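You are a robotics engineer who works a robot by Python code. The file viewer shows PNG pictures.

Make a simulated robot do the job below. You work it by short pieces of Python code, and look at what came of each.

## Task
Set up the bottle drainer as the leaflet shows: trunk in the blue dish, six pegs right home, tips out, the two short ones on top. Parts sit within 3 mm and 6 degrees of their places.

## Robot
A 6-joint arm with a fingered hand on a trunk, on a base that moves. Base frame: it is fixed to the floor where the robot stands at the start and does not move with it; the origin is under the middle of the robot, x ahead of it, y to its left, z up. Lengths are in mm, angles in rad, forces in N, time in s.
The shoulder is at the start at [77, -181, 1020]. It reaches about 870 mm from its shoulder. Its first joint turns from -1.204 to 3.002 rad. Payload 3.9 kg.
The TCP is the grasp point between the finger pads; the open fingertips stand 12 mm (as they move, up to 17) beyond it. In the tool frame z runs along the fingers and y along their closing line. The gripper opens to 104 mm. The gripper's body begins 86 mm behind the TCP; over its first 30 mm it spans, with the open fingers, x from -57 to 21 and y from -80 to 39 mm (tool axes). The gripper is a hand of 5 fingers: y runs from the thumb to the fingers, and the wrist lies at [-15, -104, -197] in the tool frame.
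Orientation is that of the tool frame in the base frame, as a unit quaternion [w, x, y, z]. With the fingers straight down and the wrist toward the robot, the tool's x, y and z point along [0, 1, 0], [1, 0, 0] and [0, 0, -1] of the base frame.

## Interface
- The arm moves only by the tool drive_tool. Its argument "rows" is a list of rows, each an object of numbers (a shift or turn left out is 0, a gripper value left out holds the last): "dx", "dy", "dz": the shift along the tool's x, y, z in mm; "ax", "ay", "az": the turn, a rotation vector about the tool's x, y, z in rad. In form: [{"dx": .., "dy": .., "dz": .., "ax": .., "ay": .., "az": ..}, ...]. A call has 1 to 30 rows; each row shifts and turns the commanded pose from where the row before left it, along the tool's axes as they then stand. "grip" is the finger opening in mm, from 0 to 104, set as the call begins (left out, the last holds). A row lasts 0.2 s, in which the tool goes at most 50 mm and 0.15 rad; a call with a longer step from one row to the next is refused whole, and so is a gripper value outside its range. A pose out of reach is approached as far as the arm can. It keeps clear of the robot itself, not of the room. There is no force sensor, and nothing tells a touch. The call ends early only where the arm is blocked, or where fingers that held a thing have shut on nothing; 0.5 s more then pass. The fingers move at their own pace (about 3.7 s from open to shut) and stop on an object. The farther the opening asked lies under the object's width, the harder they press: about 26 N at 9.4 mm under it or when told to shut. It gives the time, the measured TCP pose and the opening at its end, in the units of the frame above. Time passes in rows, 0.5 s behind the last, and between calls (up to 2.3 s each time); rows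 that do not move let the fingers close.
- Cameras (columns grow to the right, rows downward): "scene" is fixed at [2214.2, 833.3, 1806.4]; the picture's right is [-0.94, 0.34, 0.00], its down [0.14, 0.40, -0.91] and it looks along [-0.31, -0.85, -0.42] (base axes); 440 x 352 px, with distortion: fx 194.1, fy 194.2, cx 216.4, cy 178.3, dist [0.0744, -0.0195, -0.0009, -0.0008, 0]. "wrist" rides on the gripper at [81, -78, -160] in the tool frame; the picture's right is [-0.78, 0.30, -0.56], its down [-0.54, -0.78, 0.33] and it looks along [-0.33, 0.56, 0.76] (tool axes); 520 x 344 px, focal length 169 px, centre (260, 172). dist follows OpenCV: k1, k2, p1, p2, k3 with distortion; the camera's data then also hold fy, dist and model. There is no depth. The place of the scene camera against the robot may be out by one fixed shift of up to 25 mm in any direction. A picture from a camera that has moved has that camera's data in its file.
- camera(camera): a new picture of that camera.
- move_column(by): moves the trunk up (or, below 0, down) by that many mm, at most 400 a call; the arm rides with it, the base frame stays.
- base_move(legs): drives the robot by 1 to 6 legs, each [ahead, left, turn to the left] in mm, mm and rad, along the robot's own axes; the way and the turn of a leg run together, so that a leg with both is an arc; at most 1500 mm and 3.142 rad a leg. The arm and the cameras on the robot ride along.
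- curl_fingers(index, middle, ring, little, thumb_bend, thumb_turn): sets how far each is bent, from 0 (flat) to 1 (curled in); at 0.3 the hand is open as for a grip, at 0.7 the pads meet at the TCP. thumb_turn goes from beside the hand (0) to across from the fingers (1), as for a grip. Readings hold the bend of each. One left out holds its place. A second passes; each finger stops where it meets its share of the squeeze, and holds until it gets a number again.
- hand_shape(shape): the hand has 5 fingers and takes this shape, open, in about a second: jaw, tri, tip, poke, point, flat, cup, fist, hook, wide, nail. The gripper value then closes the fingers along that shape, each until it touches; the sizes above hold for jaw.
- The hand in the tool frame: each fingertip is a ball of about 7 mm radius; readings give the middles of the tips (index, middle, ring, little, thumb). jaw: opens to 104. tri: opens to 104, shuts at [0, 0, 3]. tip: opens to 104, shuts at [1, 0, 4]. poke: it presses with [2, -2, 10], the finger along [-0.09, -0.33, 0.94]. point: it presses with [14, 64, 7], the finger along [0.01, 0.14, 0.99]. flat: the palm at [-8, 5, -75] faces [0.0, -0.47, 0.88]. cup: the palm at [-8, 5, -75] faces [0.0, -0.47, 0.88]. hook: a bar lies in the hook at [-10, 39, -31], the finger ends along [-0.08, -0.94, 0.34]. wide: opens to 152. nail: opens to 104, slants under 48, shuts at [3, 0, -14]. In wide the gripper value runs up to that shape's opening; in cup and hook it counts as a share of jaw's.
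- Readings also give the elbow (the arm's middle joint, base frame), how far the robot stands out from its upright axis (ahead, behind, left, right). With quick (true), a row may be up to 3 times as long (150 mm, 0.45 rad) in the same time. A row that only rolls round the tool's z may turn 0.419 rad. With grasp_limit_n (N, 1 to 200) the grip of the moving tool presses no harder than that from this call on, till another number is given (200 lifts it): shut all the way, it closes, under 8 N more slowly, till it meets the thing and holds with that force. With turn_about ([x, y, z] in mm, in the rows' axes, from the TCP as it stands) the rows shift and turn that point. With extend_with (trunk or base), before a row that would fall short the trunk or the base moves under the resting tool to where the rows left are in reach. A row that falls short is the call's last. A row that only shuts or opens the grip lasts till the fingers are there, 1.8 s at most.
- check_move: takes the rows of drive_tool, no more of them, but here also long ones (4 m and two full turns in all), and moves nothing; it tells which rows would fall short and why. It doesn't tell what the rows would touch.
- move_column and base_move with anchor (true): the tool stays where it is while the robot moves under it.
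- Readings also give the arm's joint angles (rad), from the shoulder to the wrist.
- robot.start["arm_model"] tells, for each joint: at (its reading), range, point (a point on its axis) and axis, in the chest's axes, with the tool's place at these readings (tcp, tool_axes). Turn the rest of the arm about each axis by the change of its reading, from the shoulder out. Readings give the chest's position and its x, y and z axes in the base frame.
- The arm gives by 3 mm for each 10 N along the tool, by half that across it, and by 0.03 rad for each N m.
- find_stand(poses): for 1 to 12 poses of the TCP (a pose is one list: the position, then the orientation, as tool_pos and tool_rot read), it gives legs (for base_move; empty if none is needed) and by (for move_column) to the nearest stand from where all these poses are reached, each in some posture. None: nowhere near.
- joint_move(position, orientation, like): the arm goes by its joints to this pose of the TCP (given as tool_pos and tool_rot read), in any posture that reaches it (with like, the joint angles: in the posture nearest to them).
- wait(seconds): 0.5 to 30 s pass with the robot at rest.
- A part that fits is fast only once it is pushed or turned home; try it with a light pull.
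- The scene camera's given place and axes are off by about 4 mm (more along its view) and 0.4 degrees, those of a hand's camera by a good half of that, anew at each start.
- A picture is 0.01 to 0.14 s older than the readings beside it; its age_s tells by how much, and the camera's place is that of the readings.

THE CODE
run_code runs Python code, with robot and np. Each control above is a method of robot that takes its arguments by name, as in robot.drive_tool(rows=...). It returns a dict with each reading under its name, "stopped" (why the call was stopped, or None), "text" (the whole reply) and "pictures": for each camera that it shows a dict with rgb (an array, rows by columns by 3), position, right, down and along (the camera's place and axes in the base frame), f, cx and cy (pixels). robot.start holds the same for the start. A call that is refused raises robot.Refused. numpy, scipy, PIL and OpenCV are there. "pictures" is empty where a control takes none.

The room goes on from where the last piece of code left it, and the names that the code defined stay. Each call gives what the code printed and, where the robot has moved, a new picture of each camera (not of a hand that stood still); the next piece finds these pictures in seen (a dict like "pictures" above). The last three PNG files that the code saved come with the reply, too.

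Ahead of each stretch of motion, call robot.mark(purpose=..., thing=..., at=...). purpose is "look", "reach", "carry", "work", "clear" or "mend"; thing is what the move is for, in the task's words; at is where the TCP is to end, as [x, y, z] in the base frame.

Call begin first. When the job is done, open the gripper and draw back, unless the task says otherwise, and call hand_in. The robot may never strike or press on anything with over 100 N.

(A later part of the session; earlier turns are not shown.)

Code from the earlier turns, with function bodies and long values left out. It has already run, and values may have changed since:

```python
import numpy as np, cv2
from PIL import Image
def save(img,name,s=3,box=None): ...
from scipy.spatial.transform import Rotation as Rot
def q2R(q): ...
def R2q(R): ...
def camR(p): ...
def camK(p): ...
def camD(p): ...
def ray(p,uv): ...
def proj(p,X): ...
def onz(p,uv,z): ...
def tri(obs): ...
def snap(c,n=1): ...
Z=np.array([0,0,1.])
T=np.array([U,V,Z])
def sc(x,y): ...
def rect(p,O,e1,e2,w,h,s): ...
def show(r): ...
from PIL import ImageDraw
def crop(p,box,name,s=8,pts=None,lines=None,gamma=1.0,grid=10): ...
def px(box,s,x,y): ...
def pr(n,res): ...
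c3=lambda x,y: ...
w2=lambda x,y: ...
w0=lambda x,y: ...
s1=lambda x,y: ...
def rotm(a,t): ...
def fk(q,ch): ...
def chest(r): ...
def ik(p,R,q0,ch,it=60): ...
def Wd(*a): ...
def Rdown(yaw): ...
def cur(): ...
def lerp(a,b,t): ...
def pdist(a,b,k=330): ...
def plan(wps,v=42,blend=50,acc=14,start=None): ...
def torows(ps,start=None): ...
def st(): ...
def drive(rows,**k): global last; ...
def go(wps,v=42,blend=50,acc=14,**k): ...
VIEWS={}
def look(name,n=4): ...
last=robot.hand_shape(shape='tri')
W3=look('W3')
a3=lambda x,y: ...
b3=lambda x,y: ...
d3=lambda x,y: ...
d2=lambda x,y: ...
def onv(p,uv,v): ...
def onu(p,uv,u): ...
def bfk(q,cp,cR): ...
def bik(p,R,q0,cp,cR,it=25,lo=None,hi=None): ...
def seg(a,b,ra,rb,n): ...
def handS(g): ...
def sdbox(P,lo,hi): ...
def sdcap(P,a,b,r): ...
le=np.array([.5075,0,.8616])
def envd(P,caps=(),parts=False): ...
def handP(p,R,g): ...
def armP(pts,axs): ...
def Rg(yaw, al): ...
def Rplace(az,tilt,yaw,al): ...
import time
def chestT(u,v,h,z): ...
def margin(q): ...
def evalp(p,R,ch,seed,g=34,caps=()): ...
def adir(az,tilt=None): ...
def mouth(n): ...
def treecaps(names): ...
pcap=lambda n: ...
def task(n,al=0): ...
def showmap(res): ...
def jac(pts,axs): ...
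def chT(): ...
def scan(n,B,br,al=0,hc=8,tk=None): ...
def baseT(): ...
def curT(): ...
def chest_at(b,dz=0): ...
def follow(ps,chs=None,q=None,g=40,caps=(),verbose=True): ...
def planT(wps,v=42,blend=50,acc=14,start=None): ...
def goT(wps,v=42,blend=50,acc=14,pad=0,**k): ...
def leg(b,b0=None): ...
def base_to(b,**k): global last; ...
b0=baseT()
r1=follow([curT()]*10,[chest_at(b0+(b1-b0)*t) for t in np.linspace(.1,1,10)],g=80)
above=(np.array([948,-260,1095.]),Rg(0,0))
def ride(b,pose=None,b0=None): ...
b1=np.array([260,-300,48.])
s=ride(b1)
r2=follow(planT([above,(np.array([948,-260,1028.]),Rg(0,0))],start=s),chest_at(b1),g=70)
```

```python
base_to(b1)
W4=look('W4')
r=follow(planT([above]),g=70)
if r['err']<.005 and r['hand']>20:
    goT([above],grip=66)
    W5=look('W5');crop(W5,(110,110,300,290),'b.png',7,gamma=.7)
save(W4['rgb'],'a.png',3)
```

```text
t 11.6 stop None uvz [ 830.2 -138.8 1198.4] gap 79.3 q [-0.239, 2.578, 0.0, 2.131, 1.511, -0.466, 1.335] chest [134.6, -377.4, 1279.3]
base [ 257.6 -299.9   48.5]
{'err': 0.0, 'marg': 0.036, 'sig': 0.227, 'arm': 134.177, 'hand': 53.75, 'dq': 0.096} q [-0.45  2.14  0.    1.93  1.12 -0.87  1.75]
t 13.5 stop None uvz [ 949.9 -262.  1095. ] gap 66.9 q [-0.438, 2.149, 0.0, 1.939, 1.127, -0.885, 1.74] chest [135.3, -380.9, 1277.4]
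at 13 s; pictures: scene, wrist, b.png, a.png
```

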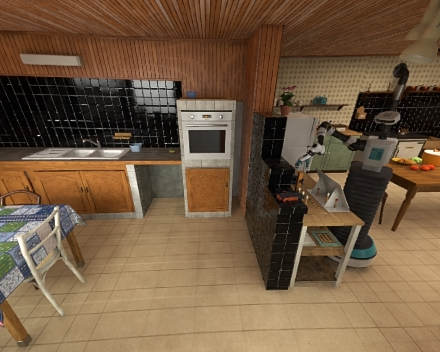

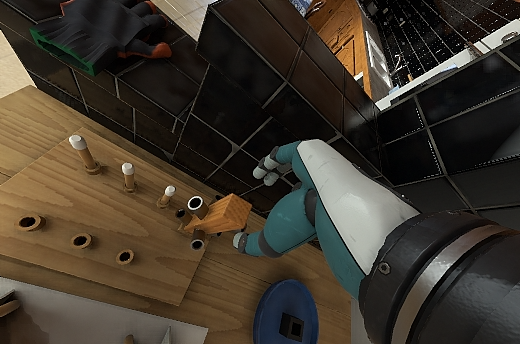

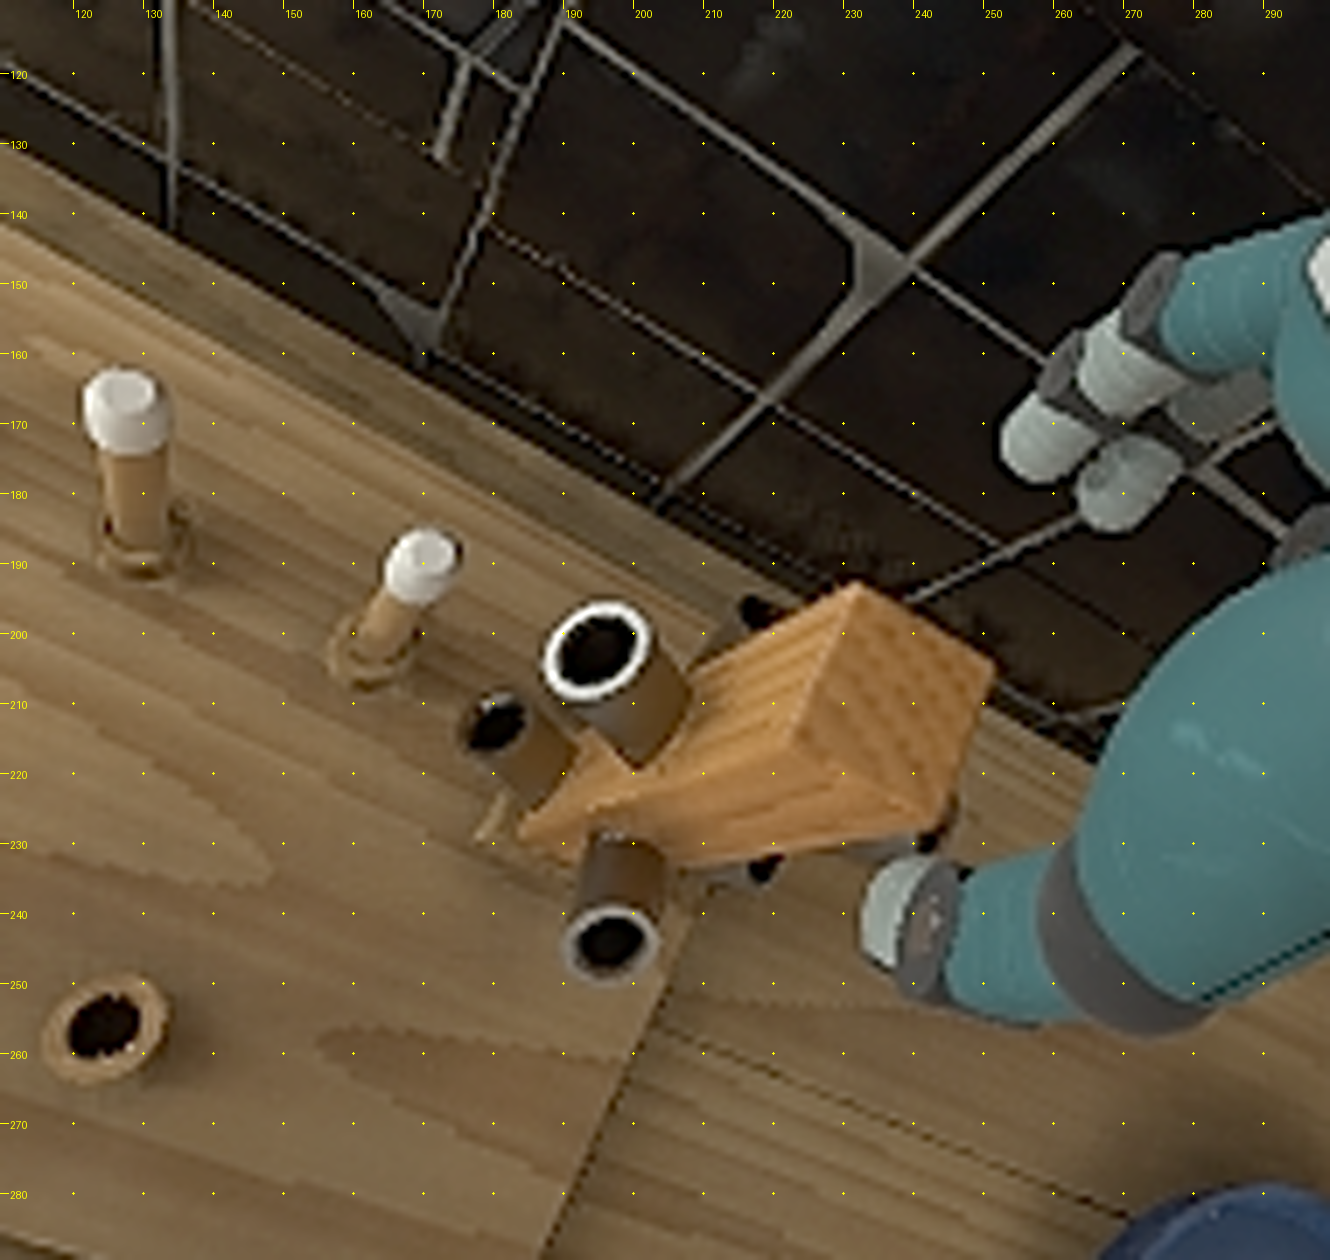

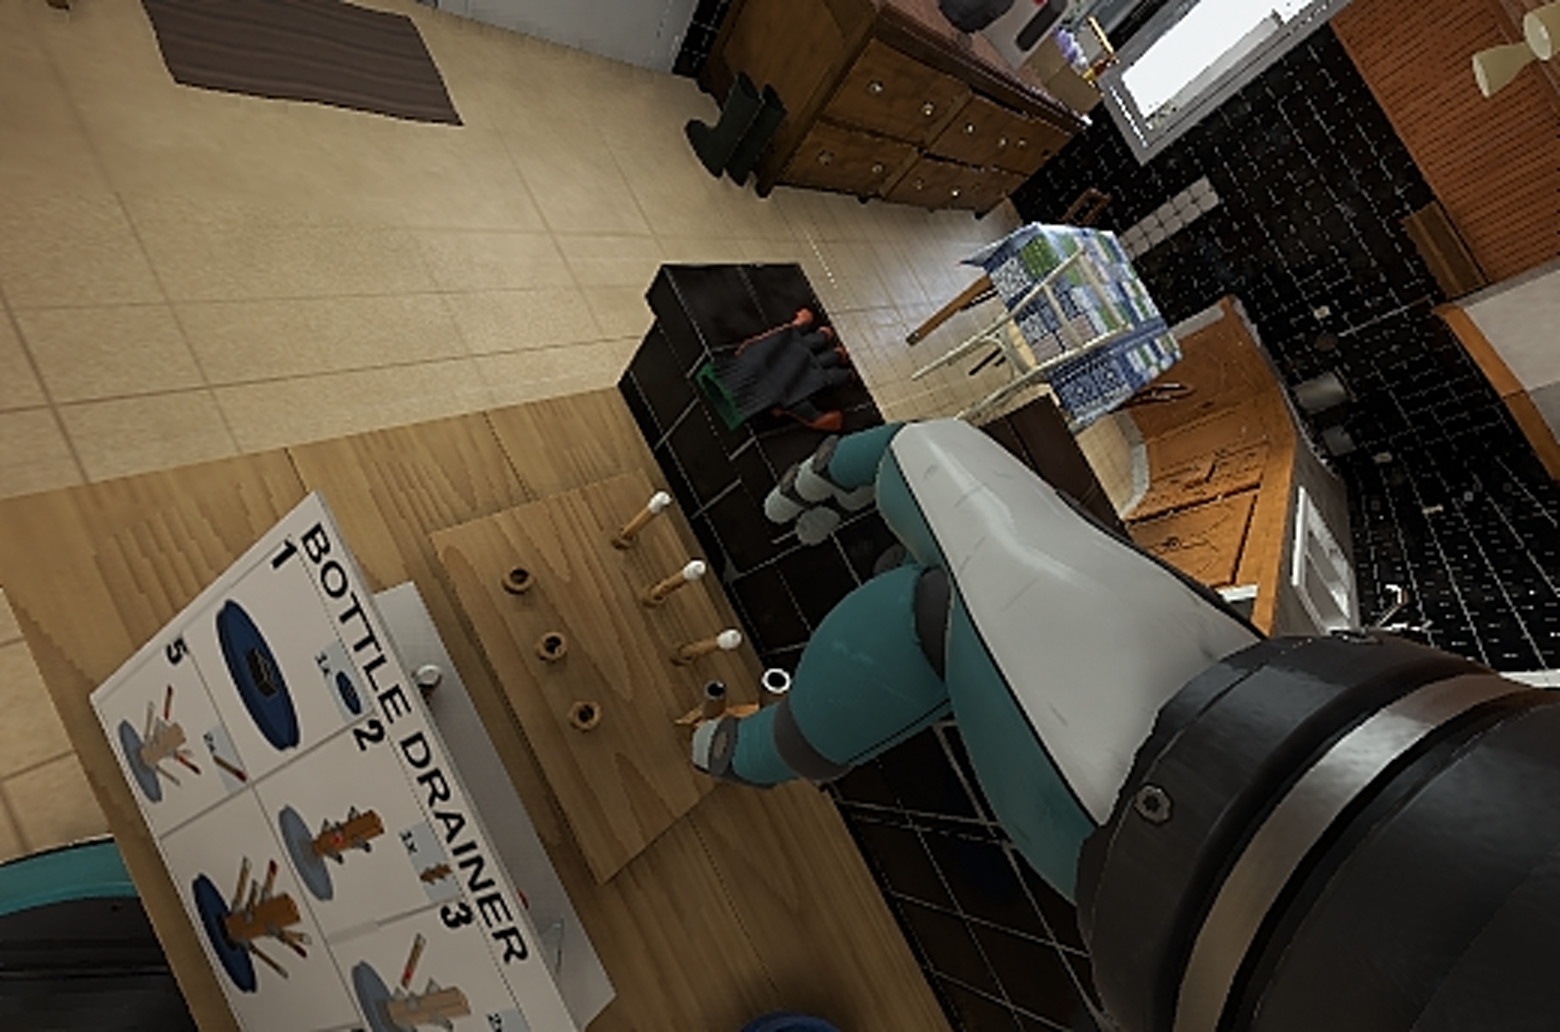

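```python
for k,p in VIEWS.items(): print(k,p['tR'].T@(p['position']-p['tp']),(camR(p)@p['tR']).ravel())
PL={'wall':(np.array([1073,150,790.]),np.array([0,-1,0.]),np.array([0,0,1.]),1150,650),
    'table':(np.array([1075,170,781.]),np.array([0,-1,0.]),np.array([-1,0,0.]),1130,505),
    'leaf':(np.array([732,12,1044.]),np.array([0,-1,0.]),-le,420,300)}
def projT(p,X):
    Y=(X@T-p['position'])@camR(p).T;z=np.where(Y[...,2]>1,Y[...,2],np.nan)
    return np.stack([Y[...,0]/z*p['f']+p['cx'],Y[...,1]/z*p['f']+p['cy']],-1)
def rectT(p,O,e1,e2,w,h,s,img=None,interp=cv2.INTER_CUBIC):
    xs,ys=np.meshgrid(np.arange(int(w*s))/s,np.arange(int(h*s))/s)
    uv=np.nan_to_num(projT(p,O+xs[...,None]*e1+ys[...,None]*e2),nan=-99).astype(np.float32)
    return cv2.remap(p['rgb'] if img is None else img,uv[...,0],uv[...,1],interp)
for n,f in (('wall','a.png'),('table','b.png')):
    ims=[(255*(rectT(VIEWS[k],*PL[n],.7)/255.)**.6).astype(np.uint8) for k in ('W2','W3','W4','W5')]
    Image.fromarray(np.vstack([np.hstack(ims[:2]),np.hstack(ims[2:])])).save(f)
```

```text
W2 [  81.758  -77.385 -158.67 ] [-0.776  0.297 -0.557 -0.536 -0.776  0.332 -0.334  0.556  0.761]
W0 [  82.257  -77.3   -161.568] [-0.776  0.296 -0.557 -0.535 -0.777  0.331 -0.335  0.555  0.761]
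W1 [  80.389  -76.514 -160.353] [-0.777  0.296 -0.555 -0.534 -0.777  0.333 -0.333  0.555  0.762]
W3 [  80.852  -77.375 -159.57 ] [-0.777  0.296 -0.556 -0.534 -0.777  0.333 -0.334  0.556  0.761]
W4 [  79.642  -77.586 -160.831] [-0.775  0.297 -0.558 -0.535 -0.777  0.331 -0.335  0.555  0.761]
W5 [  80.747  -78.293 -159.718] [-0.777  0.297 -0.555 -0.535 -0.776  0.334 -0.332  0.556  0.762]
at 13 s; pictures: a.png, b.png
```

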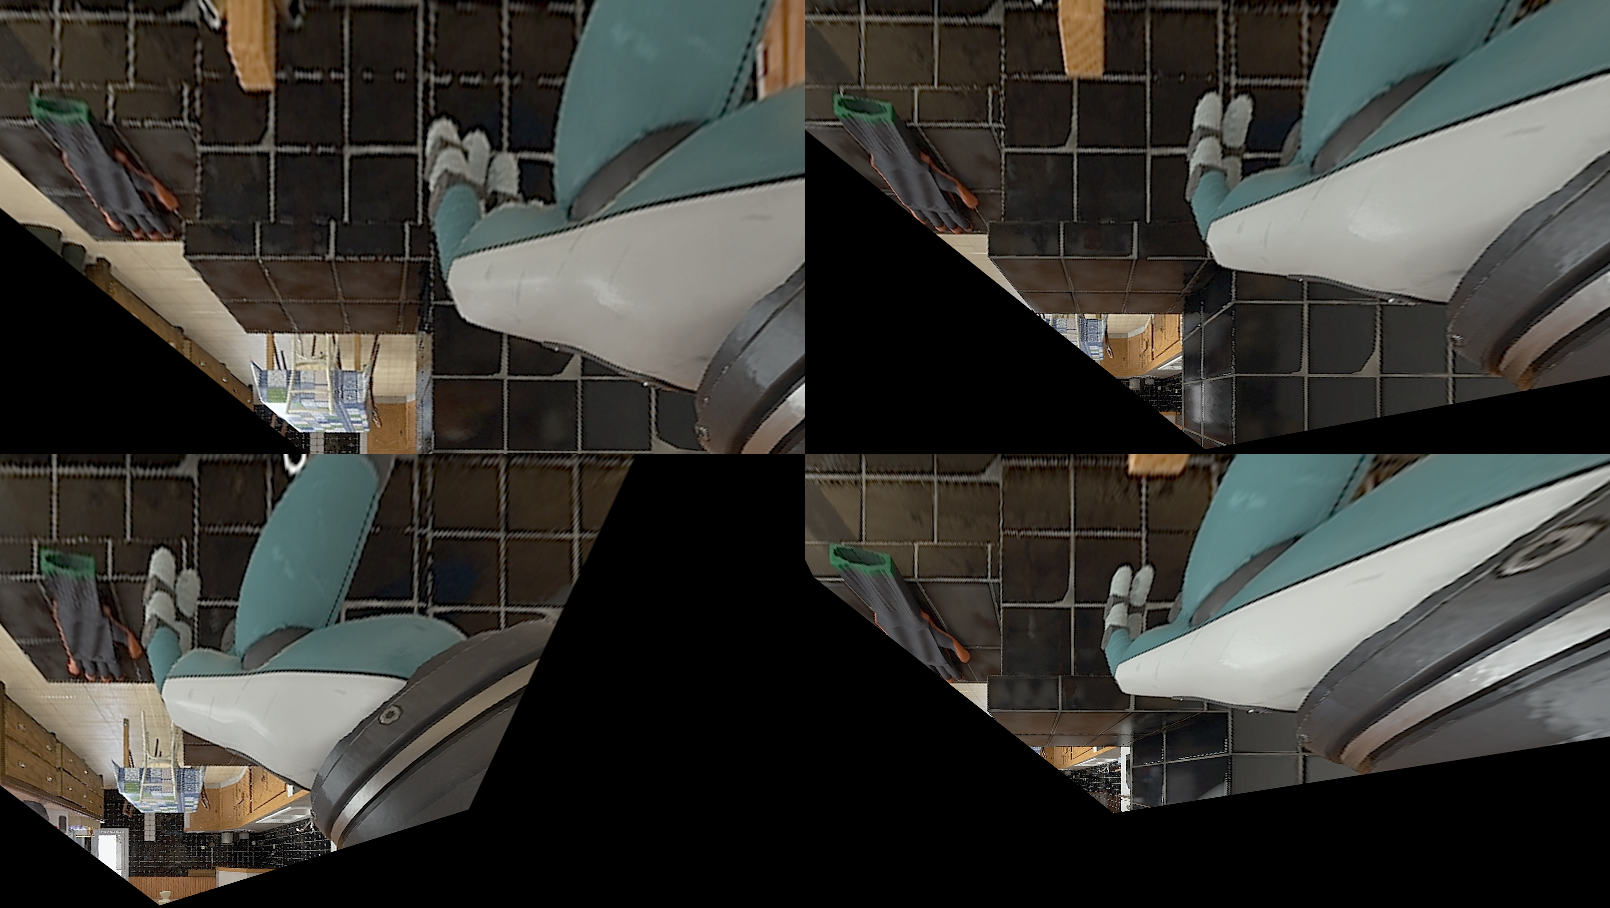

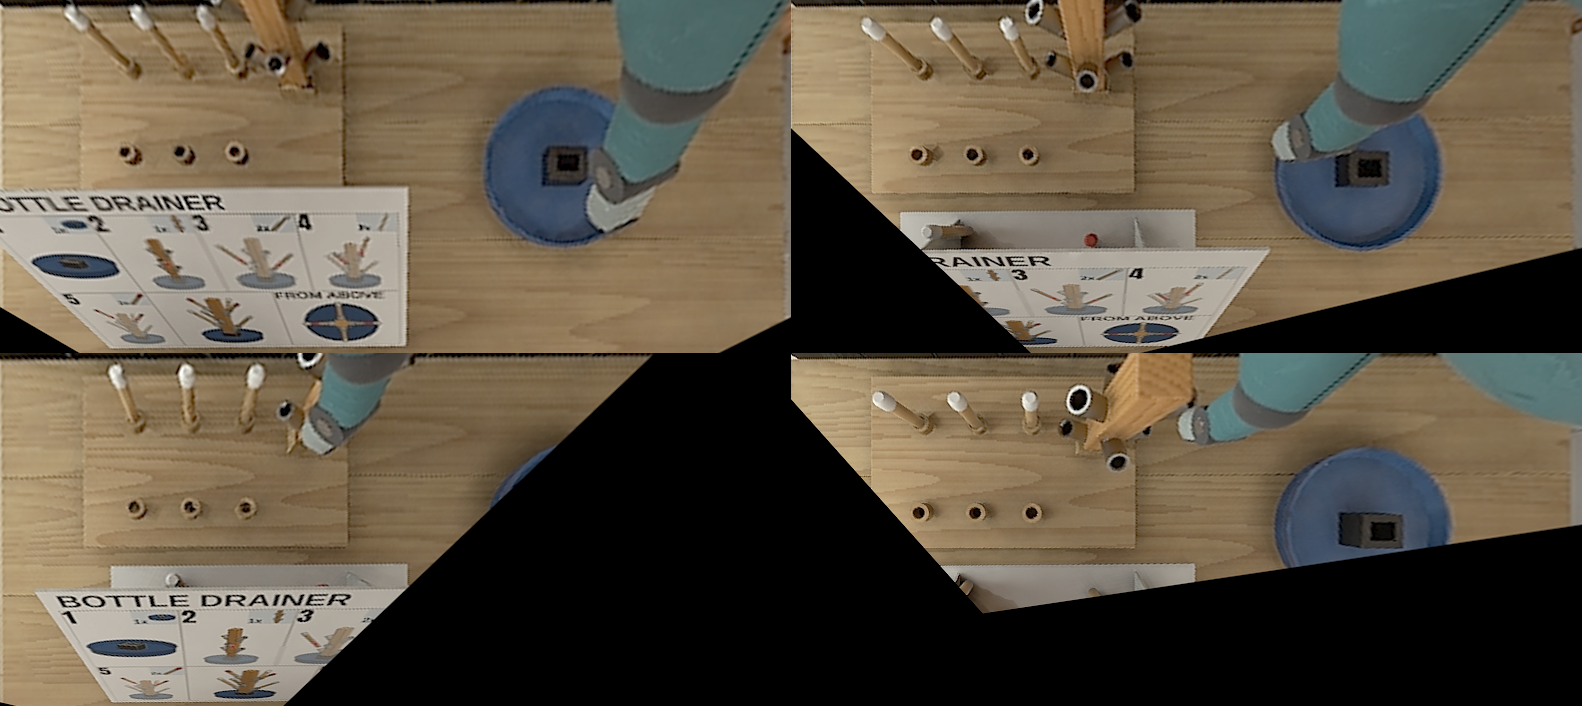

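```python
from scipy.optimize import least_squares
from scipy.ndimage import map_coordinates, gaussian_filter
MT=np.mean([p['tR'].T@(p['position']-p['tp']) for p in VIEWS.values()],0)
MR=Rot.from_matrix(np.mean([camR(p)@p['tR'] for p in VIEWS.values()],0)).as_matrix()
rv=lambda w:cv2.Rodrigues(np.array(w,float))[0]
PAR=dict(mt=np.zeros(3),mr=np.zeros(3),
  tp=np.array([947.5,-260,1052.5]),tr=np.zeros(3),tw=np.array([17.]),sl=np.array([45.,-66,-122,-179,.7,11,7.7]),
  dp=np.array([828,-625,827.,0]),dd=np.array([25.,13.5,792,115,803]),
  pg=np.array([8.5,20,7.]),P1=np.array([966,-26.5,927,0,0.]),P2=np.array([966,-100,927,0,0.]),P3=np.array([967,-173,927,0,0.]),
  h1=np.array([849.5,-23,809]),h2=np.array([849.5,-97.4,809]),h3=np.array([850,-172,809.]),hr=np.array([8.]),
  lf=np.array([731,12,1044,732,-408,1044,581,12,784,582,-408,784.]))
def toolof(p):
    R=Rot.from_matrix(camR(p)).as_matrix().T@MR; return T@(p['position']-R@MT),T@R
def cam(p,P):
    tp,tR=p.setdefault('tool',None) or toolof(p);p['tool']=(tp,tR)
    return tp+tR@(MT+P['mt']), rv(P['mr'])@MR@tR.T
def pj(c,X):
    Y=(X-c[0])@c[1].T;z=np.maximum(Y[...,2],1);return np.stack([Y[...,0]/z*169.1+259.5,Y[...,1]/z*169.1+171.5],-1)
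def rayT(c,uv): d=c[1].T@np.array([(uv[0]-259.5)/169.1,(uv[1]-171.5)/169.1,1]);return d/np.linalg.norm(d)
un=lambda a:np.array(a,float)/np.linalg.norm(a)
def eline(A,B,n): t=((np.arange(n)+1)/(n+1))[:,None];return A+(B-A)*t,np.tile(un(B-A),(n,1))
def ecirc(C,a,r,n,ref=(.3,.9,.1)):
    e1=un(np.cross(a,ref));e2=np.cross(a,e1);t=np.arange(n)[:,None]*2*np.pi/n;return C+r*(np.cos(t)*e1+np.sin(t)*e2),-np.sin(t)*e1+np.cos(t)*e2
def esil(A,B,r,n,o):
    a=un(B-A);d=o-A;d=d-a*(d@a);L=np.linalg.norm(d);d/=L;s=np.cross(a,d);c=min(r/L,1);return [eline(A+r*(c*d+k*np.sqrt(1-c*c)*s),B+r*(c*d+k*np.sqrt(1-c*c)*s),n) for k in (1,-1)]
def sdcyl(P,A,B,r):
    a=un(B-A);L=np.linalg.norm(B-A);t=(P-A)@a;rr=np.linalg.norm(P-A-t[...,None]*a,axis=-1);return np.maximum(rr-r,np.abs(t-L/2)-L/2)
SN={'topL':(90,1),'topR':(-90,1),'midF':(180,2),'midB':(0,2),'lowL':(90,3),'lowR':(-90,3)}
def sleeve(P,n,pose=None):
    tp,R=pose or (P['tp'],rv(P['tr']));az,i=SN[n];s=P['sl'];a=np.radians(az);h=np.array([np.cos(a),np.sin(a),0])
    return tp+R@(h*s[0]+Z*s[i]),R@(h*np.sin(s[4])+Z*np.cos(s[4]))
def m_trunk(P,o,pose=None,L=225):
    tp,R=pose or (P['tp'],rv(P['tr']));w=P['tw'][0];E=[];s=P['sl']
    C=[tp+R@[w*a,w*b,0] for a,b in((1,1),(1,-1),(-1,-1),(-1,1))]
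    occ=[lambda X:sdbox((X-tp)@R,(-w,-w,-L),(w,w,0))]
    for i in range(4): E+=[eline(C[i],C[(i+1)%4],7),eline(C[i],C[i]-R[:,2]*L,26)]
    for n in SN:
        m,a=sleeve(P,n,(tp,R));E+=[ecirc(m,a,s[5],20),ecirc(m,a,s[6],20)]+esil(m,m-a*45,s[5],9,o);occ.append(lambda X,m=m,a=a:sdcyl(X,m,m-a*55,s[5]))
    return E,occ
def m_dish(P,o):
    c=P['dp'][:3];R=rotm(Z,P['dp'][3]);d=P['dd'];E=[]
    for w,z in((d[0],0),(d[1],0),(d[0],d[2]-c[2])):
        C=[c+R@[w*a,w*b,z] for a,b in((1,1),(1,-1),(-1,-1),(-1,1))];E+=[eline(C[i],C[(i+1)%4],8 if w>20 else 5) for i in range(4)]
    E.append(ecirc(np.r_[c[:2],d[4]],Z,d[3],60))
    return E,[lambda X:sdbox((X-c)@R,(-d[0],-d[0],d[2]-c[2]-5),(d[0],d[0],0))]
def pegE(top,a,g,o,L=105,end=False):
    E=[ecirc(top,a,g[0],14),ecirc(top-a*g[1],a,g[0],14)]+esil(top,top-a*g[1],g[0],4,o)+esil(top-a*g[1],top-a*L,g[2],14,o)
    if end: E.append(ecirc(top-a*L,a,g[2],14))
    return E,[lambda X:sdcyl(X,top,top-a*g[1],g[0]),lambda X:sdcyl(X,top,top-a*L,g[2])]
def m_peg(n): return lambda P,o:pegE(P[n][:3],un([P[n][3],P[n][4],1]),P['pg'],o)
def m_holes(P,o): return [ecirc(P[h],Z,P['hr'][0],14) for h in('h1','h2','h3')],[]
def m_leaf(P,o):
    a,b,c,d=P['lf'].reshape(4,3);return [eline(a,c,20),eline(b,d,20),eline(c,d,20)],[lambda X:envd(X,parts=True)['leaf']-2]
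HB=np.array([[297,139],[325,137],[418,210],[520,205],[520,344],[355,344],[352,296],[325,268],[312,238],[262,240],[262,215],[280,188],[296,180],[290,160]])
def handmask(p):
    m=np.zeros((344,520),np.uint8);cv2.fillPoly(m,[HB],1)
    ft=np.array(p['rd']['fingertips'] if 'rd' in p else robot.start['fingertips']);c=(MT+PAR['mt'],rv(PAR['mr'])@MR);S=[]
    for i in range(4): x,y,z=ft[i];S+=seg(ft[i],(x,(y+28)/2+8,-30),8,10,8)+seg((x,(y+28)/2+8,-30),(x,28,-68),10,12,6)
    y=-ft[4,1];S+=seg(ft[4],(0,-(y+45)/2-2,-42),9,13,8)+seg((0,-(y+45)/2-2,-42),(0,-42,-95),13,20,6)
    for s in S:
        uv=pj(c,s[:3]);cv2.circle(m,(int(round(uv[0])),int(round(uv[1]))),int(s[3]*169/((s[:3]-c[0])@c[1][2])+1.5),1,-1)
    return m
def allE(models,P,o):
    E=[];O=[]
    for m in models: e,oc=m(P,o);E+=e;O+=oc
    return np.vstack([e[0] for e in E]),np.vstack([e[1] for e in E]),O
def visible(p,c,X,O,mask=True):
    uv=pj(c,X);ok=(uv[:,0]>3)&(uv[:,0]<516)&(uv[:,1]>3)&(uv[:,1]<340)
    if mask:
        if 'hm' not in p: p['hm']=handmask(p)
        ok[ok]=p['hm'][uv[ok,1].round().astype(int),uv[ok,0].round().astype(int)]==0
    d=c[0]-X[ok];L=np.linalg.norm(d,axis=1,keepdims=True);d/=L
    ts=np.r_[np.arange(.7,12,1.2),np.arange(12,330,3.5)];S=X[ok][:,None]+d[:,None]*np.minimum(ts[None],L)[...,None]
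    v=np.ones(ok.sum(),bool)
    for f in O:
        if len(S): v&=f(S).min(1)>-.25
    ok[ok]=v;return ok
def measure(p,c,X,Tn,rng_=2.0):
    if 'sm' not in p: p['sm']=gaussian_filter(p['rgb'].astype(float),(.5,.5,0))
    uv=pj(c,X);t=pj(c,X+Tn*.2)-uv;t/=np.linalg.norm(t,axis=1,keepdims=True)+1e-12;n=t[:,::-1]*[1,-1]
    s=np.arange(-rng_-.5,rng_+.51,.125);I=0
    for k in(-.7,0,.7):
        Q=uv[:,None]+n[:,None]*s[None,:,None]+t[:,None]*k
        I=I+cv2.remap(p['sm'].astype(np.float32),Q[...,0].astype(np.float32),Q[...,1].astype(np.float32),cv2.INTER_CUBIC)/3
    G=np.linalg.norm(I[:,8:]-I[:,:-8],axis=2);s=s[4:-4]
    pk=np.zeros_like(G);pk[:,1:-1]=np.where((G[:,1:-1]>=G[:,2:])&(G[:,1:-1]>=G[:,:-2]),G[:,1:-1],0)
    i=(pk*np.exp(-.5*(s/(rng_*.6))**2)).argmax(1);g=pk[np.arange(len(i)),i]
    return uv+n*s[i][:,None],n,np.clip((g-7)/20,0,1)
def fit(vm,free,P=None,prior={},rngs=(2.5,1.8,1.3,1.3),verbose=True,extra=None):
    P=PAR if P is None else P;P0_={k:P[k].copy() for k in free};sz=[len(P[k]) for k in free]
    def unp(x):
        Q=dict(P);i=0
        for k,n in zip(free,sz): Q[k]=x[i:i+n];i+=n
        return Q
    x=np.concatenate([P[k] for k in free])
    for rg in rngs:
        Q=unp(x);M=[]
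        for p,ms in vm:
            c=cam(p,Q);X,Tn,O=allE(ms,Q,c[0]);ok=visible(p,c,X,O)
            M.append((ok,)+(measure(p,c,X[ok],Tn[ok],rg) if ok.any() else (np.zeros((0,2)),np.zeros((0,2)),np.zeros(0))))
        def res(x,split=False):
            Q=unp(x);r=[]
            for (p,ms),(ok,uv,n,w) in zip(vm,M):
                c=cam(p,Q);X,_,_=allE(ms,Q,c[0]);e=((pj(c,X[ok])-uv)*n).sum(1)/.3
                r.append(np.sign(e)*np.sqrt(2*np.log1p(e*e/2))*np.sqrt(w))
            if split: return r
            for k in free:
                pr_=prior.get(k,50.);mu,sg=pr_ if isinstance(pr_,tuple) else (P0_[k],pr_);r.append((Q[k]-mu)/np.array(sg))
            if extra: r.append(extra(Q))
            return np.concatenate(r)
        for it in range(3):
            r0=res(x);J=np.array([(res(x+1e-4*e)-r0)/1e-4 for e in np.eye(len(x))]).T if it==0 else J
            x=x-np.linalg.lstsq(J,r0,rcond=None)[0]*(1 if it==0 else .7)
    sd=unp(np.sqrt(np.diag(np.linalg.inv(J.T@J))));Q=unp(x)
    for k in free:
        P[k]=Q[k].copy()
        if verbose: print(k,P[k],'+-',sd[k])
    if verbose: print('rms',[(len(r),round(float(np.sqrt(np.mean(r**2))),2)) for r in res(x,True) if len(r)])
def overlay(p,ms,box,name=None,s=8,gamma=.7,P=None,mask=True):
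    P=P or PAR;im=crop(p,box,None,s,gamma=gamma,grid=20);d=ImageDraw.Draw(im);c=cam(p,P);X,Tn,O=allE(ms,P,c[0]);ok=visible(p,c,X,O,mask)
    for uv in pj(c,X[ok]):
        x,y=(uv[0]-box[0]+.5)*s-.5,(uv[1]-box[1]+.5)*s-.5;d.ellipse([x-1.2,y-1.2,x+1.2,y+1.2],fill=(0,255,0))
    if name: im.save(name)
    return im
MS=[m_trunk,m_dish,m_holes,m_leaf]+[m_peg(n) for n in('P1','P2','P3')]
t0=time.time()
vm=[(VIEWS[k],MS) for k in('W0','W1','W2','W3','W4','W5')]
pri={'mt':(np.zeros(3),2.),'mr':(np.zeros(3),.004),'tr':.05,'sl':[3,5,5,5,.1,2,2],'P1':[9,9,9,.03,.03],'P2':[9,9,9,.03,.03],'P3':[9,9,9,.03,.03],'dp':[9,9,9,.1]}
fit(vm,list(PAR),prior=pri);print(time.time()-t0)
overlay(W5,MS,(110,150,270,280),'a.png',9);overlay(W3,MS,(90,85,225,205),'b.png',9);overlay(W5,MS,(245,272,325,344),'c.png',12,.5)
```

```text
mt [-6.074  3.425 -0.133] +- [0.318 0.319 1.814]
mr [-0.     0.006 -0.004] +- [0. 0. 0.]
tp [ 950.409 -264.788 1051.738] +- [0.305 0.276 1.831]
tr [ 0.004 -0.004  0.004] +- [0.001 0.001 0.001]
tw [17.473] +- [0.046]
sl [  45.587  -64.064 -120.816 -173.312    0.721    9.94     8.3  ] +- [0.057 0.228 0.342 0.385 0.006 0.053 0.069]
dp [ 829.814 -627.378  829.183   -0.007] +- [0.263 0.437 1.886 0.011]
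dd [ 24.038  14.146 792.902 112.125 805.575] +- [0.198 0.238 1.912 0.223 1.912]
pg [ 7.115 20.407  6.478] +- [0.054 0.365 0.053]
P1 [969.927 -29.359 926.661  -0.027  -0.001] +- [0.367 0.353 1.872 0.004 0.005]
P2 [ 969.421 -104.232  927.176   -0.01    -0.003] +- [0.382 0.302 1.875 0.007 0.005]
P3 [ 969.364 -178.557  926.035   -0.03    -0.002] +- [0.38  0.272 1.875 0.007 0.003]
h1 [851.168 -27.948 815.195] +- [0.286 0.467 2.021]
h2 [ 851.148 -102.705  814.465] +- [0.287 0.356 2.015]
h3 [ 851.019 -177.883  814.277] +- [0.283 0.287 2.005]
hr [7.666] +- [0.06]
lf [ 731.   12. 1044.  732. -408. 1044.  581.   12.  784.  582. -408.  784.] +- [50. 50. 50. 50. 50. 50. 50. 50. 50. 50. 50. 50.]
rms [(229, 0.98), (417, 1.04), (710, 0.93), (701, 1.04), (342, 1.1), (637, 1.02)]
5.766379117965698
at 13 s; pictures: a.png, b.png, c.png
```

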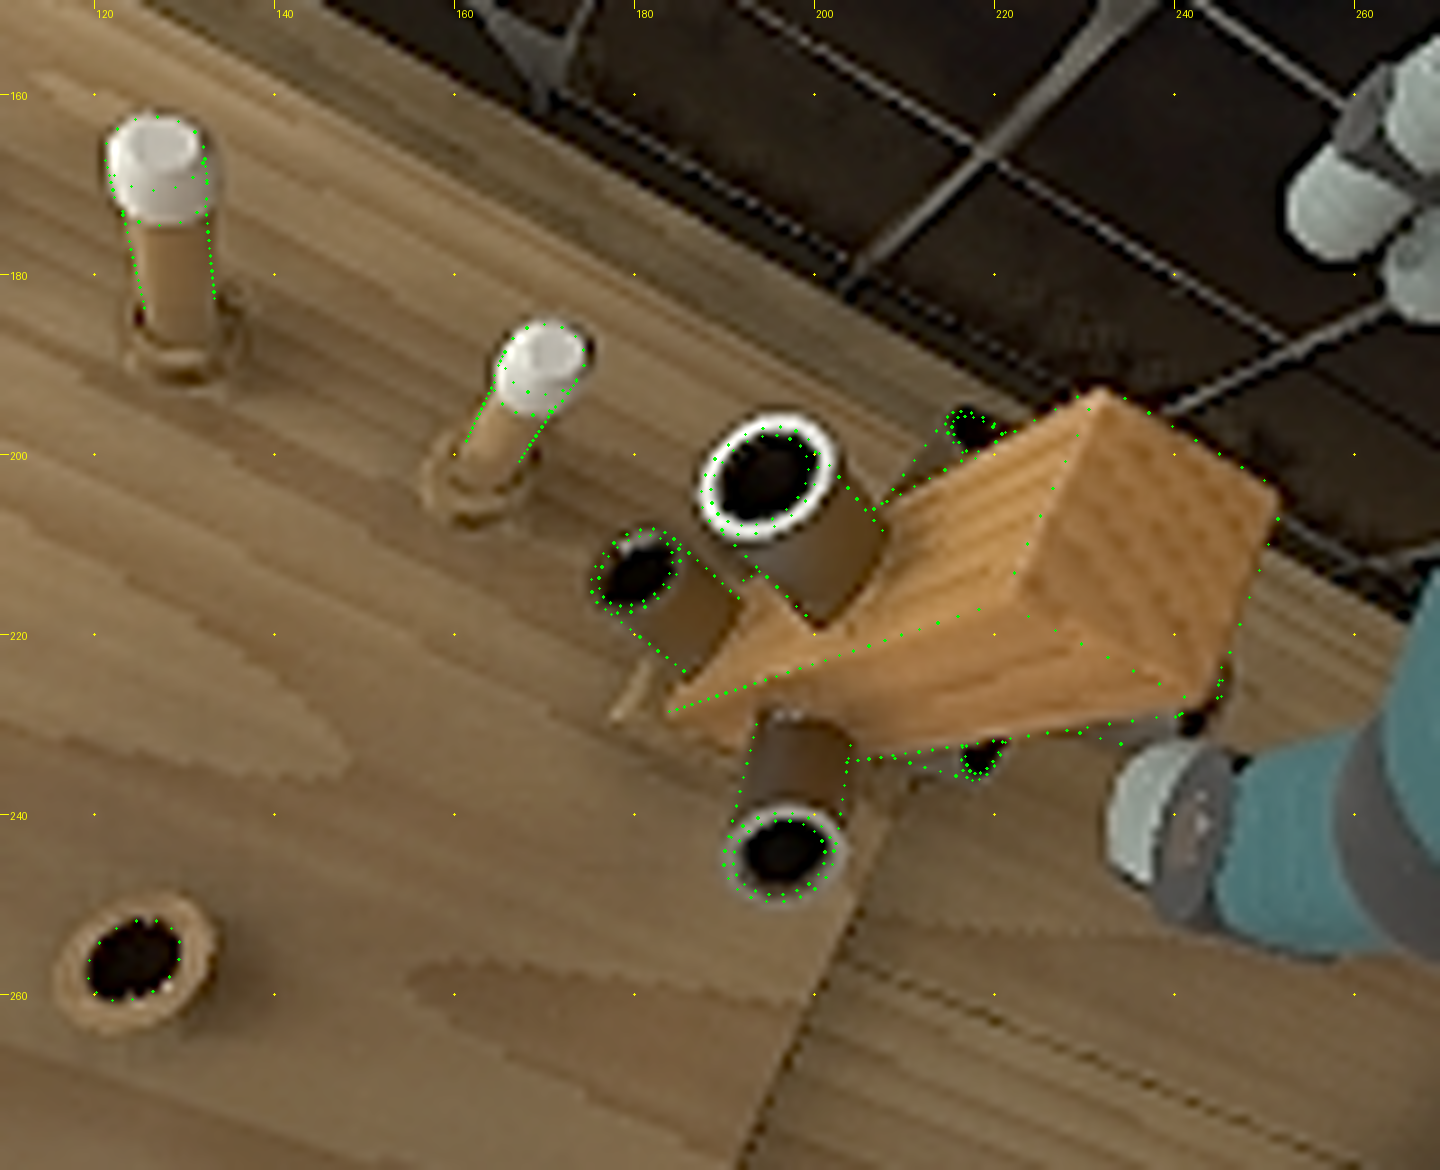

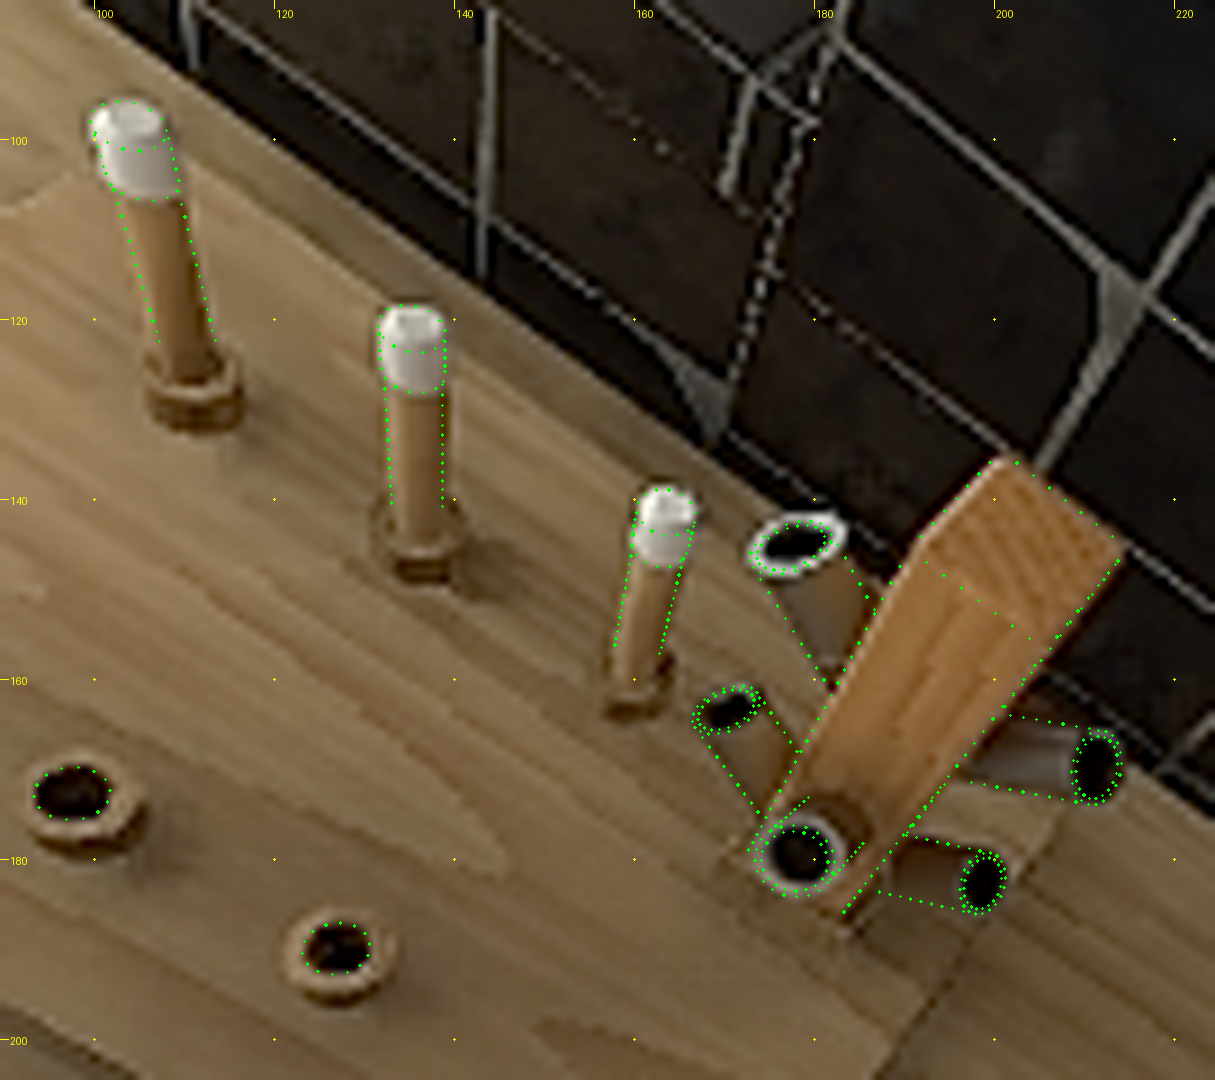

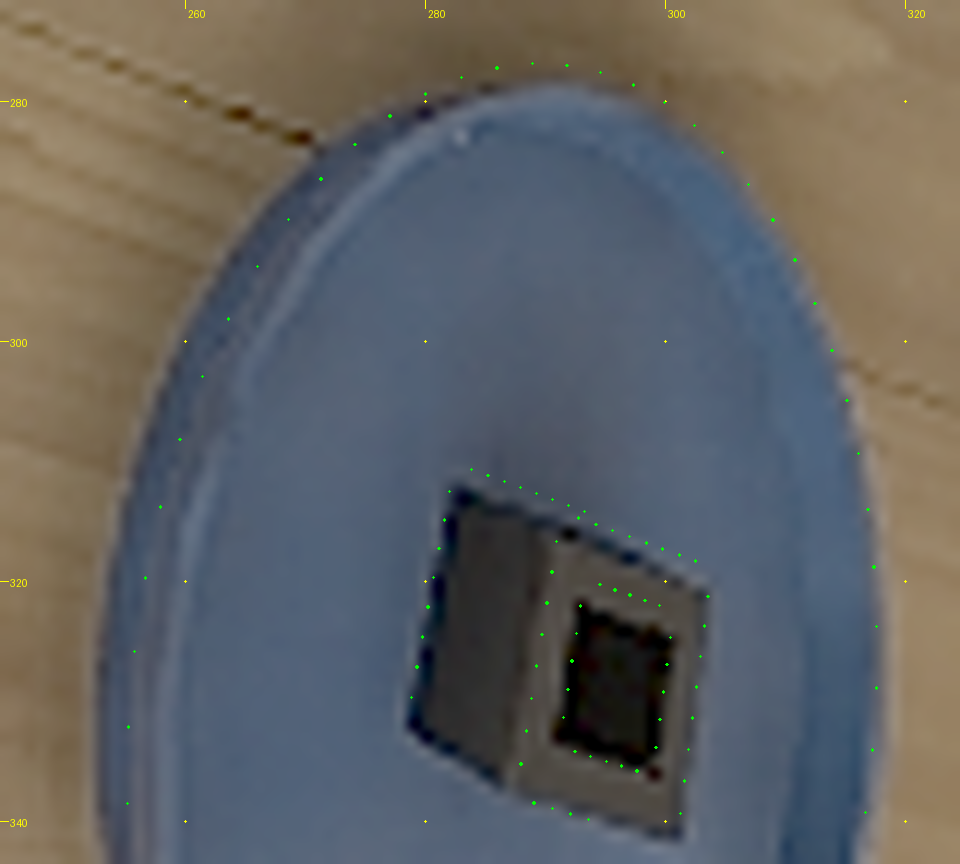

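```python
for k,s in dict(W0=0,W1=0,W2=1,W3=1,W4=2,W5=2).items(): VIEWS[k]['stand']=s
STB={0:np.zeros(3),1:np.array([262,-203,0.]),2:np.array([258,-300,0.])};STAND=2
for s in STB: PAR['o%d'%s]=np.zeros(3)
def odo(s,P=None):
    o=(P or PAR)['o%d'%s];R=rotm(Z,o[2]);return STB[s]-R@STB[s]+[o[0],o[1],0],R
def toolW(p,P=None):
    if 'tool' not in p: p['tool']=toolof(p)
    P=P or PAR;tp,tR=p['tool'];t,R=odo(p['stand'],P);tp,tR=R@tp+t,R@tR
    k='e_'+p.get('name','')
    if k in P: tp=tp+P[k][:3];tR=rv(P[k][3:])@tR
    return tp,tR
def cam(p,P):
    tp,tR=toolW(p,P);return tp+tR@(MT+P['mt']), rv(P['mr'])@MR@tR.T
def m_trunk(P,o,pose=None,L=225):
    tp,R=pose or (P['tp'],rv(P['tr']));w=P['tw'][0];E=[];s=P['sl']
    C=[tp+R@[w*a,w*b,0] for a,b in((1,1),(1,-1),(-1,-1),(-1,1))]
    occ=[lambda X:sdbox((X-tp)@R,(-w,-w,-L),(w,w,0))]
    for i in range(4): E+=[eline(C[i],C[(i+1)%4],9),eline(C[i],C[i]-R[:,2]*L,30)]
    for n in SN:
        m,a=sleeve(P,n,(tp,R));E+=[ecirc(m,a,s[6],24)]+esil(m-a*4,m-a*45,s[5],8,o);occ.append(lambda X,m=m,a=a:sdcyl(X,m,m-a*55,s[5]))
    return E,occ
def pegE(top,a,g,o,L=105,end=False):
    E=[ecirc(top-a*g[1],a,g[0],14)]+esil(top-a*3,top-a*g[1],g[0],4,o)+esil(top-a*(g[1]+5),top-a*L,g[2],14,o)
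    d=o-top;d=un(d-a*(d@a));s=np.cross(a,d);t=np.radians(np.linspace(110,250,7))[:,None]
    E.append((top-a*2+g[0]*(np.cos(t)*d+np.sin(t)*s),-np.sin(t)*d+np.cos(t)*s))
    if end: t=np.radians(np.linspace(-75,75,11))[:,None];E.append((top-a*L+g[2]*(np.cos(t)*d+np.sin(t)*s),-np.sin(t)*d+np.cos(t)*s))
    return E,[lambda X:sdcyl(X,top-a*2,top-a*g[1],g[0]),lambda X:sdcyl(X,top-a*2,top-a*L,g[2])]
def m_dish(P,o):
    c=P['dp'][:3];R=rotm(Z,P['dp'][3]);d=P['dd'];E=[]
    for w,z in((d[0],0),(d[1],0),(d[0],d[2]-c[2])):
        C=[c+R@[w*a,w*b,z] for a,b in((1,1),(1,-1),(-1,-1),(-1,1))];E+=[eline(C[i],C[(i+1)%4],8 if w>20 else 5) for i in range(4)]
    e1=un(np.r_[(o-c)[:2],0]);e2=np.cross(Z,e1)
    for t,z in((np.linspace(80,280,40),d[4]),(np.linspace(-45,45,16),d[5])):
        t=np.radians(t)[:,None];E.append((np.r_[c[:2],z]+d[3]*(np.cos(t)*e1+np.sin(t)*e2),-np.sin(t)*e1+np.cos(t)*e2))
    return E,[lambda X:sdbox((X-c)@R,(-d[0],-d[0],d[2]-c[2]-5),(d[0],d[0],0))]
def m_leaf(P,o):
    a,b,c,d=P['lf'].reshape(4,3);return [eline(a,c,20),eline(b,d,20),eline(c,d,20),eline(a,b,30)],[]
def m_board(P,o):
    b=P['bd'];C=[np.array([b[0],b[2],b[4]]),np.array([b[1],b[2],b[4]]),np.array([b[1],b[3],b[4]]),np.array([b[0],b[3],b[4]])];return [eline(C[i],C[(i+1)%4],20) for i in range(4)],[]
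MS=[m_trunk,m_dish,m_holes,m_leaf]+[m_peg(n) for n in('P1','P2','P3')]
PAR['dd']=np.array([24.5,13.7,792,114,804,781.]);PAR['mt']*=0;PAR['pg']=np.array([8.,20,7]);PAR['sl'][5:]=[11,7.7]
PAR['tp']=np.array([947.5,-260,1052.5]);PAR['dp']=np.array([828,-625,828.,0])
for k in('P1','P2','P3','h1','h2','h3'): PAR[k][:2]+=[-2.5,4.5]
PAR['mr']=np.array([0,.003,0])
vm=[(VIEWS[k],MS) for k in('W0','W1','W2','W3','W4','W5')]
pri.update({'o0':(np.zeros(3),[5,5,.01]),'o1':(np.zeros(3),[5,5,.01]),'lf':3.})
fit(vm,['o0','o1','mr'],prior=pri,rngs=(4,3,2))
fit(vm,[k for k in PAR if k!='o2'],prior=pri)
overlay(W5,MS,(110,150,270,280),'a.png',9);overlay(W5,MS,(245,272,325,344),'c.png',12,.5)
def tips_overlay(p,box,name,s=10,r=7):
    im=crop(p,box,None,s,gamma=.7,grid=20);d=ImageDraw.Draw(im);c=(MT+PAR['mt'],rv(PAR['mr'])@MR)
    for t in np.array(p['rd']['fingertips']):
        for uv in pj(c,ecirc(t,un(t-c[0]),r,30)[0]):
            x,y=(uv[0]-box[0]+.5)*s-.5,(uv[1]-box[1]+.5)*s-.5;d.ellipse([x-1.2,y-1.2,x+1.2,y+1.2],fill=(255,0,0))
    im.save(name)
tips_overlay(W5,(215,135,310,265),'b.png')
```

```text
o0 [-3.055 -8.297  0.009] +- [0.224 0.635 0.001]
o1 [-0.244  0.828 -0.001] +- [0.074 0.243 0.   ]
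mr [-0.002  0.003 -0.002] +- [0. 0. 0.]
rms [(552, 1.18), (486, 1.11), (691, 1.12), (651, 1.08), (336, 1.56), (556, 1.14)]
mt [-4.828  3.531  0.696] +- [0.343 0.344 1.172]
mr [-0.001  0.004 -0.006] +- [0.001 0.    0.001]
tp [ 950.721 -263.741 1051.621] +- [0.326 0.3   1.196]
tr [ 0.004 -0.003 -0.005] +- [0.001 0.001 0.002]
tw [17.52] +- [0.045]
sl [  45.042  -62.354 -117.411 -171.823    0.701   10.826    7.938] +- [0.074 0.241 0.368 0.388 0.006 0.066 0.058]
dp [ 829.018 -625.984  830.985   -0.032] +- [0.305 0.433 1.303 0.011]
dd [ 22.998  12.785 791.111 107.798 811.788 787.547] +- [0.172 0.218 1.361 0.338 1.397 1.456]
pg [ 7.734 20.193  6.635] +- [0.063 0.356 0.048]
P1 [971.51  -29.101 927.468  -0.023  -0.005] +- [0.456 0.403 1.26  0.004 0.005]
P2 [ 970.78  -103.606  927.84     0.006    0.007] +- [0.444 0.337 1.26  0.006 0.004]
P3 [ 969.642 -178.205  927.573   -0.047   -0.01 ] +- [0.435 0.296 1.271 0.007 0.003]
h1 [852.426 -27.697 816.717] +- [0.349 0.415 1.336]
h2 [ 852.164 -101.826  814.844] +- [0.326 0.369 1.462]
h3 [ 852.039 -176.742  813.659] +- [0.306 0.288 1.394]
hr [7.662] +- [0.058]
lf [ 736.077   11.383 1045.927  735.668 -409.492 1044.548  584.726   12.256  783.423  584.471 -409.57   783.49 ] +- [0.363 0.424 1.198 0.288 0.368 1.218 0.384 0.502 1.36  0.331 0.419 1.315]
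o0 [-0.577  3.513 -0.002] +- [0.403 0.928 0.001]
o1 [-0.312  1.461 -0.001] +- [0.147 0.33  0.   ]
rms [(552, 0.93), (479, 0.88), (692, 0.92), (650, 0.95), (329, 0.98), (556, 0.93)]
at 13 s; pictures: a.png, c.png, b.png
```

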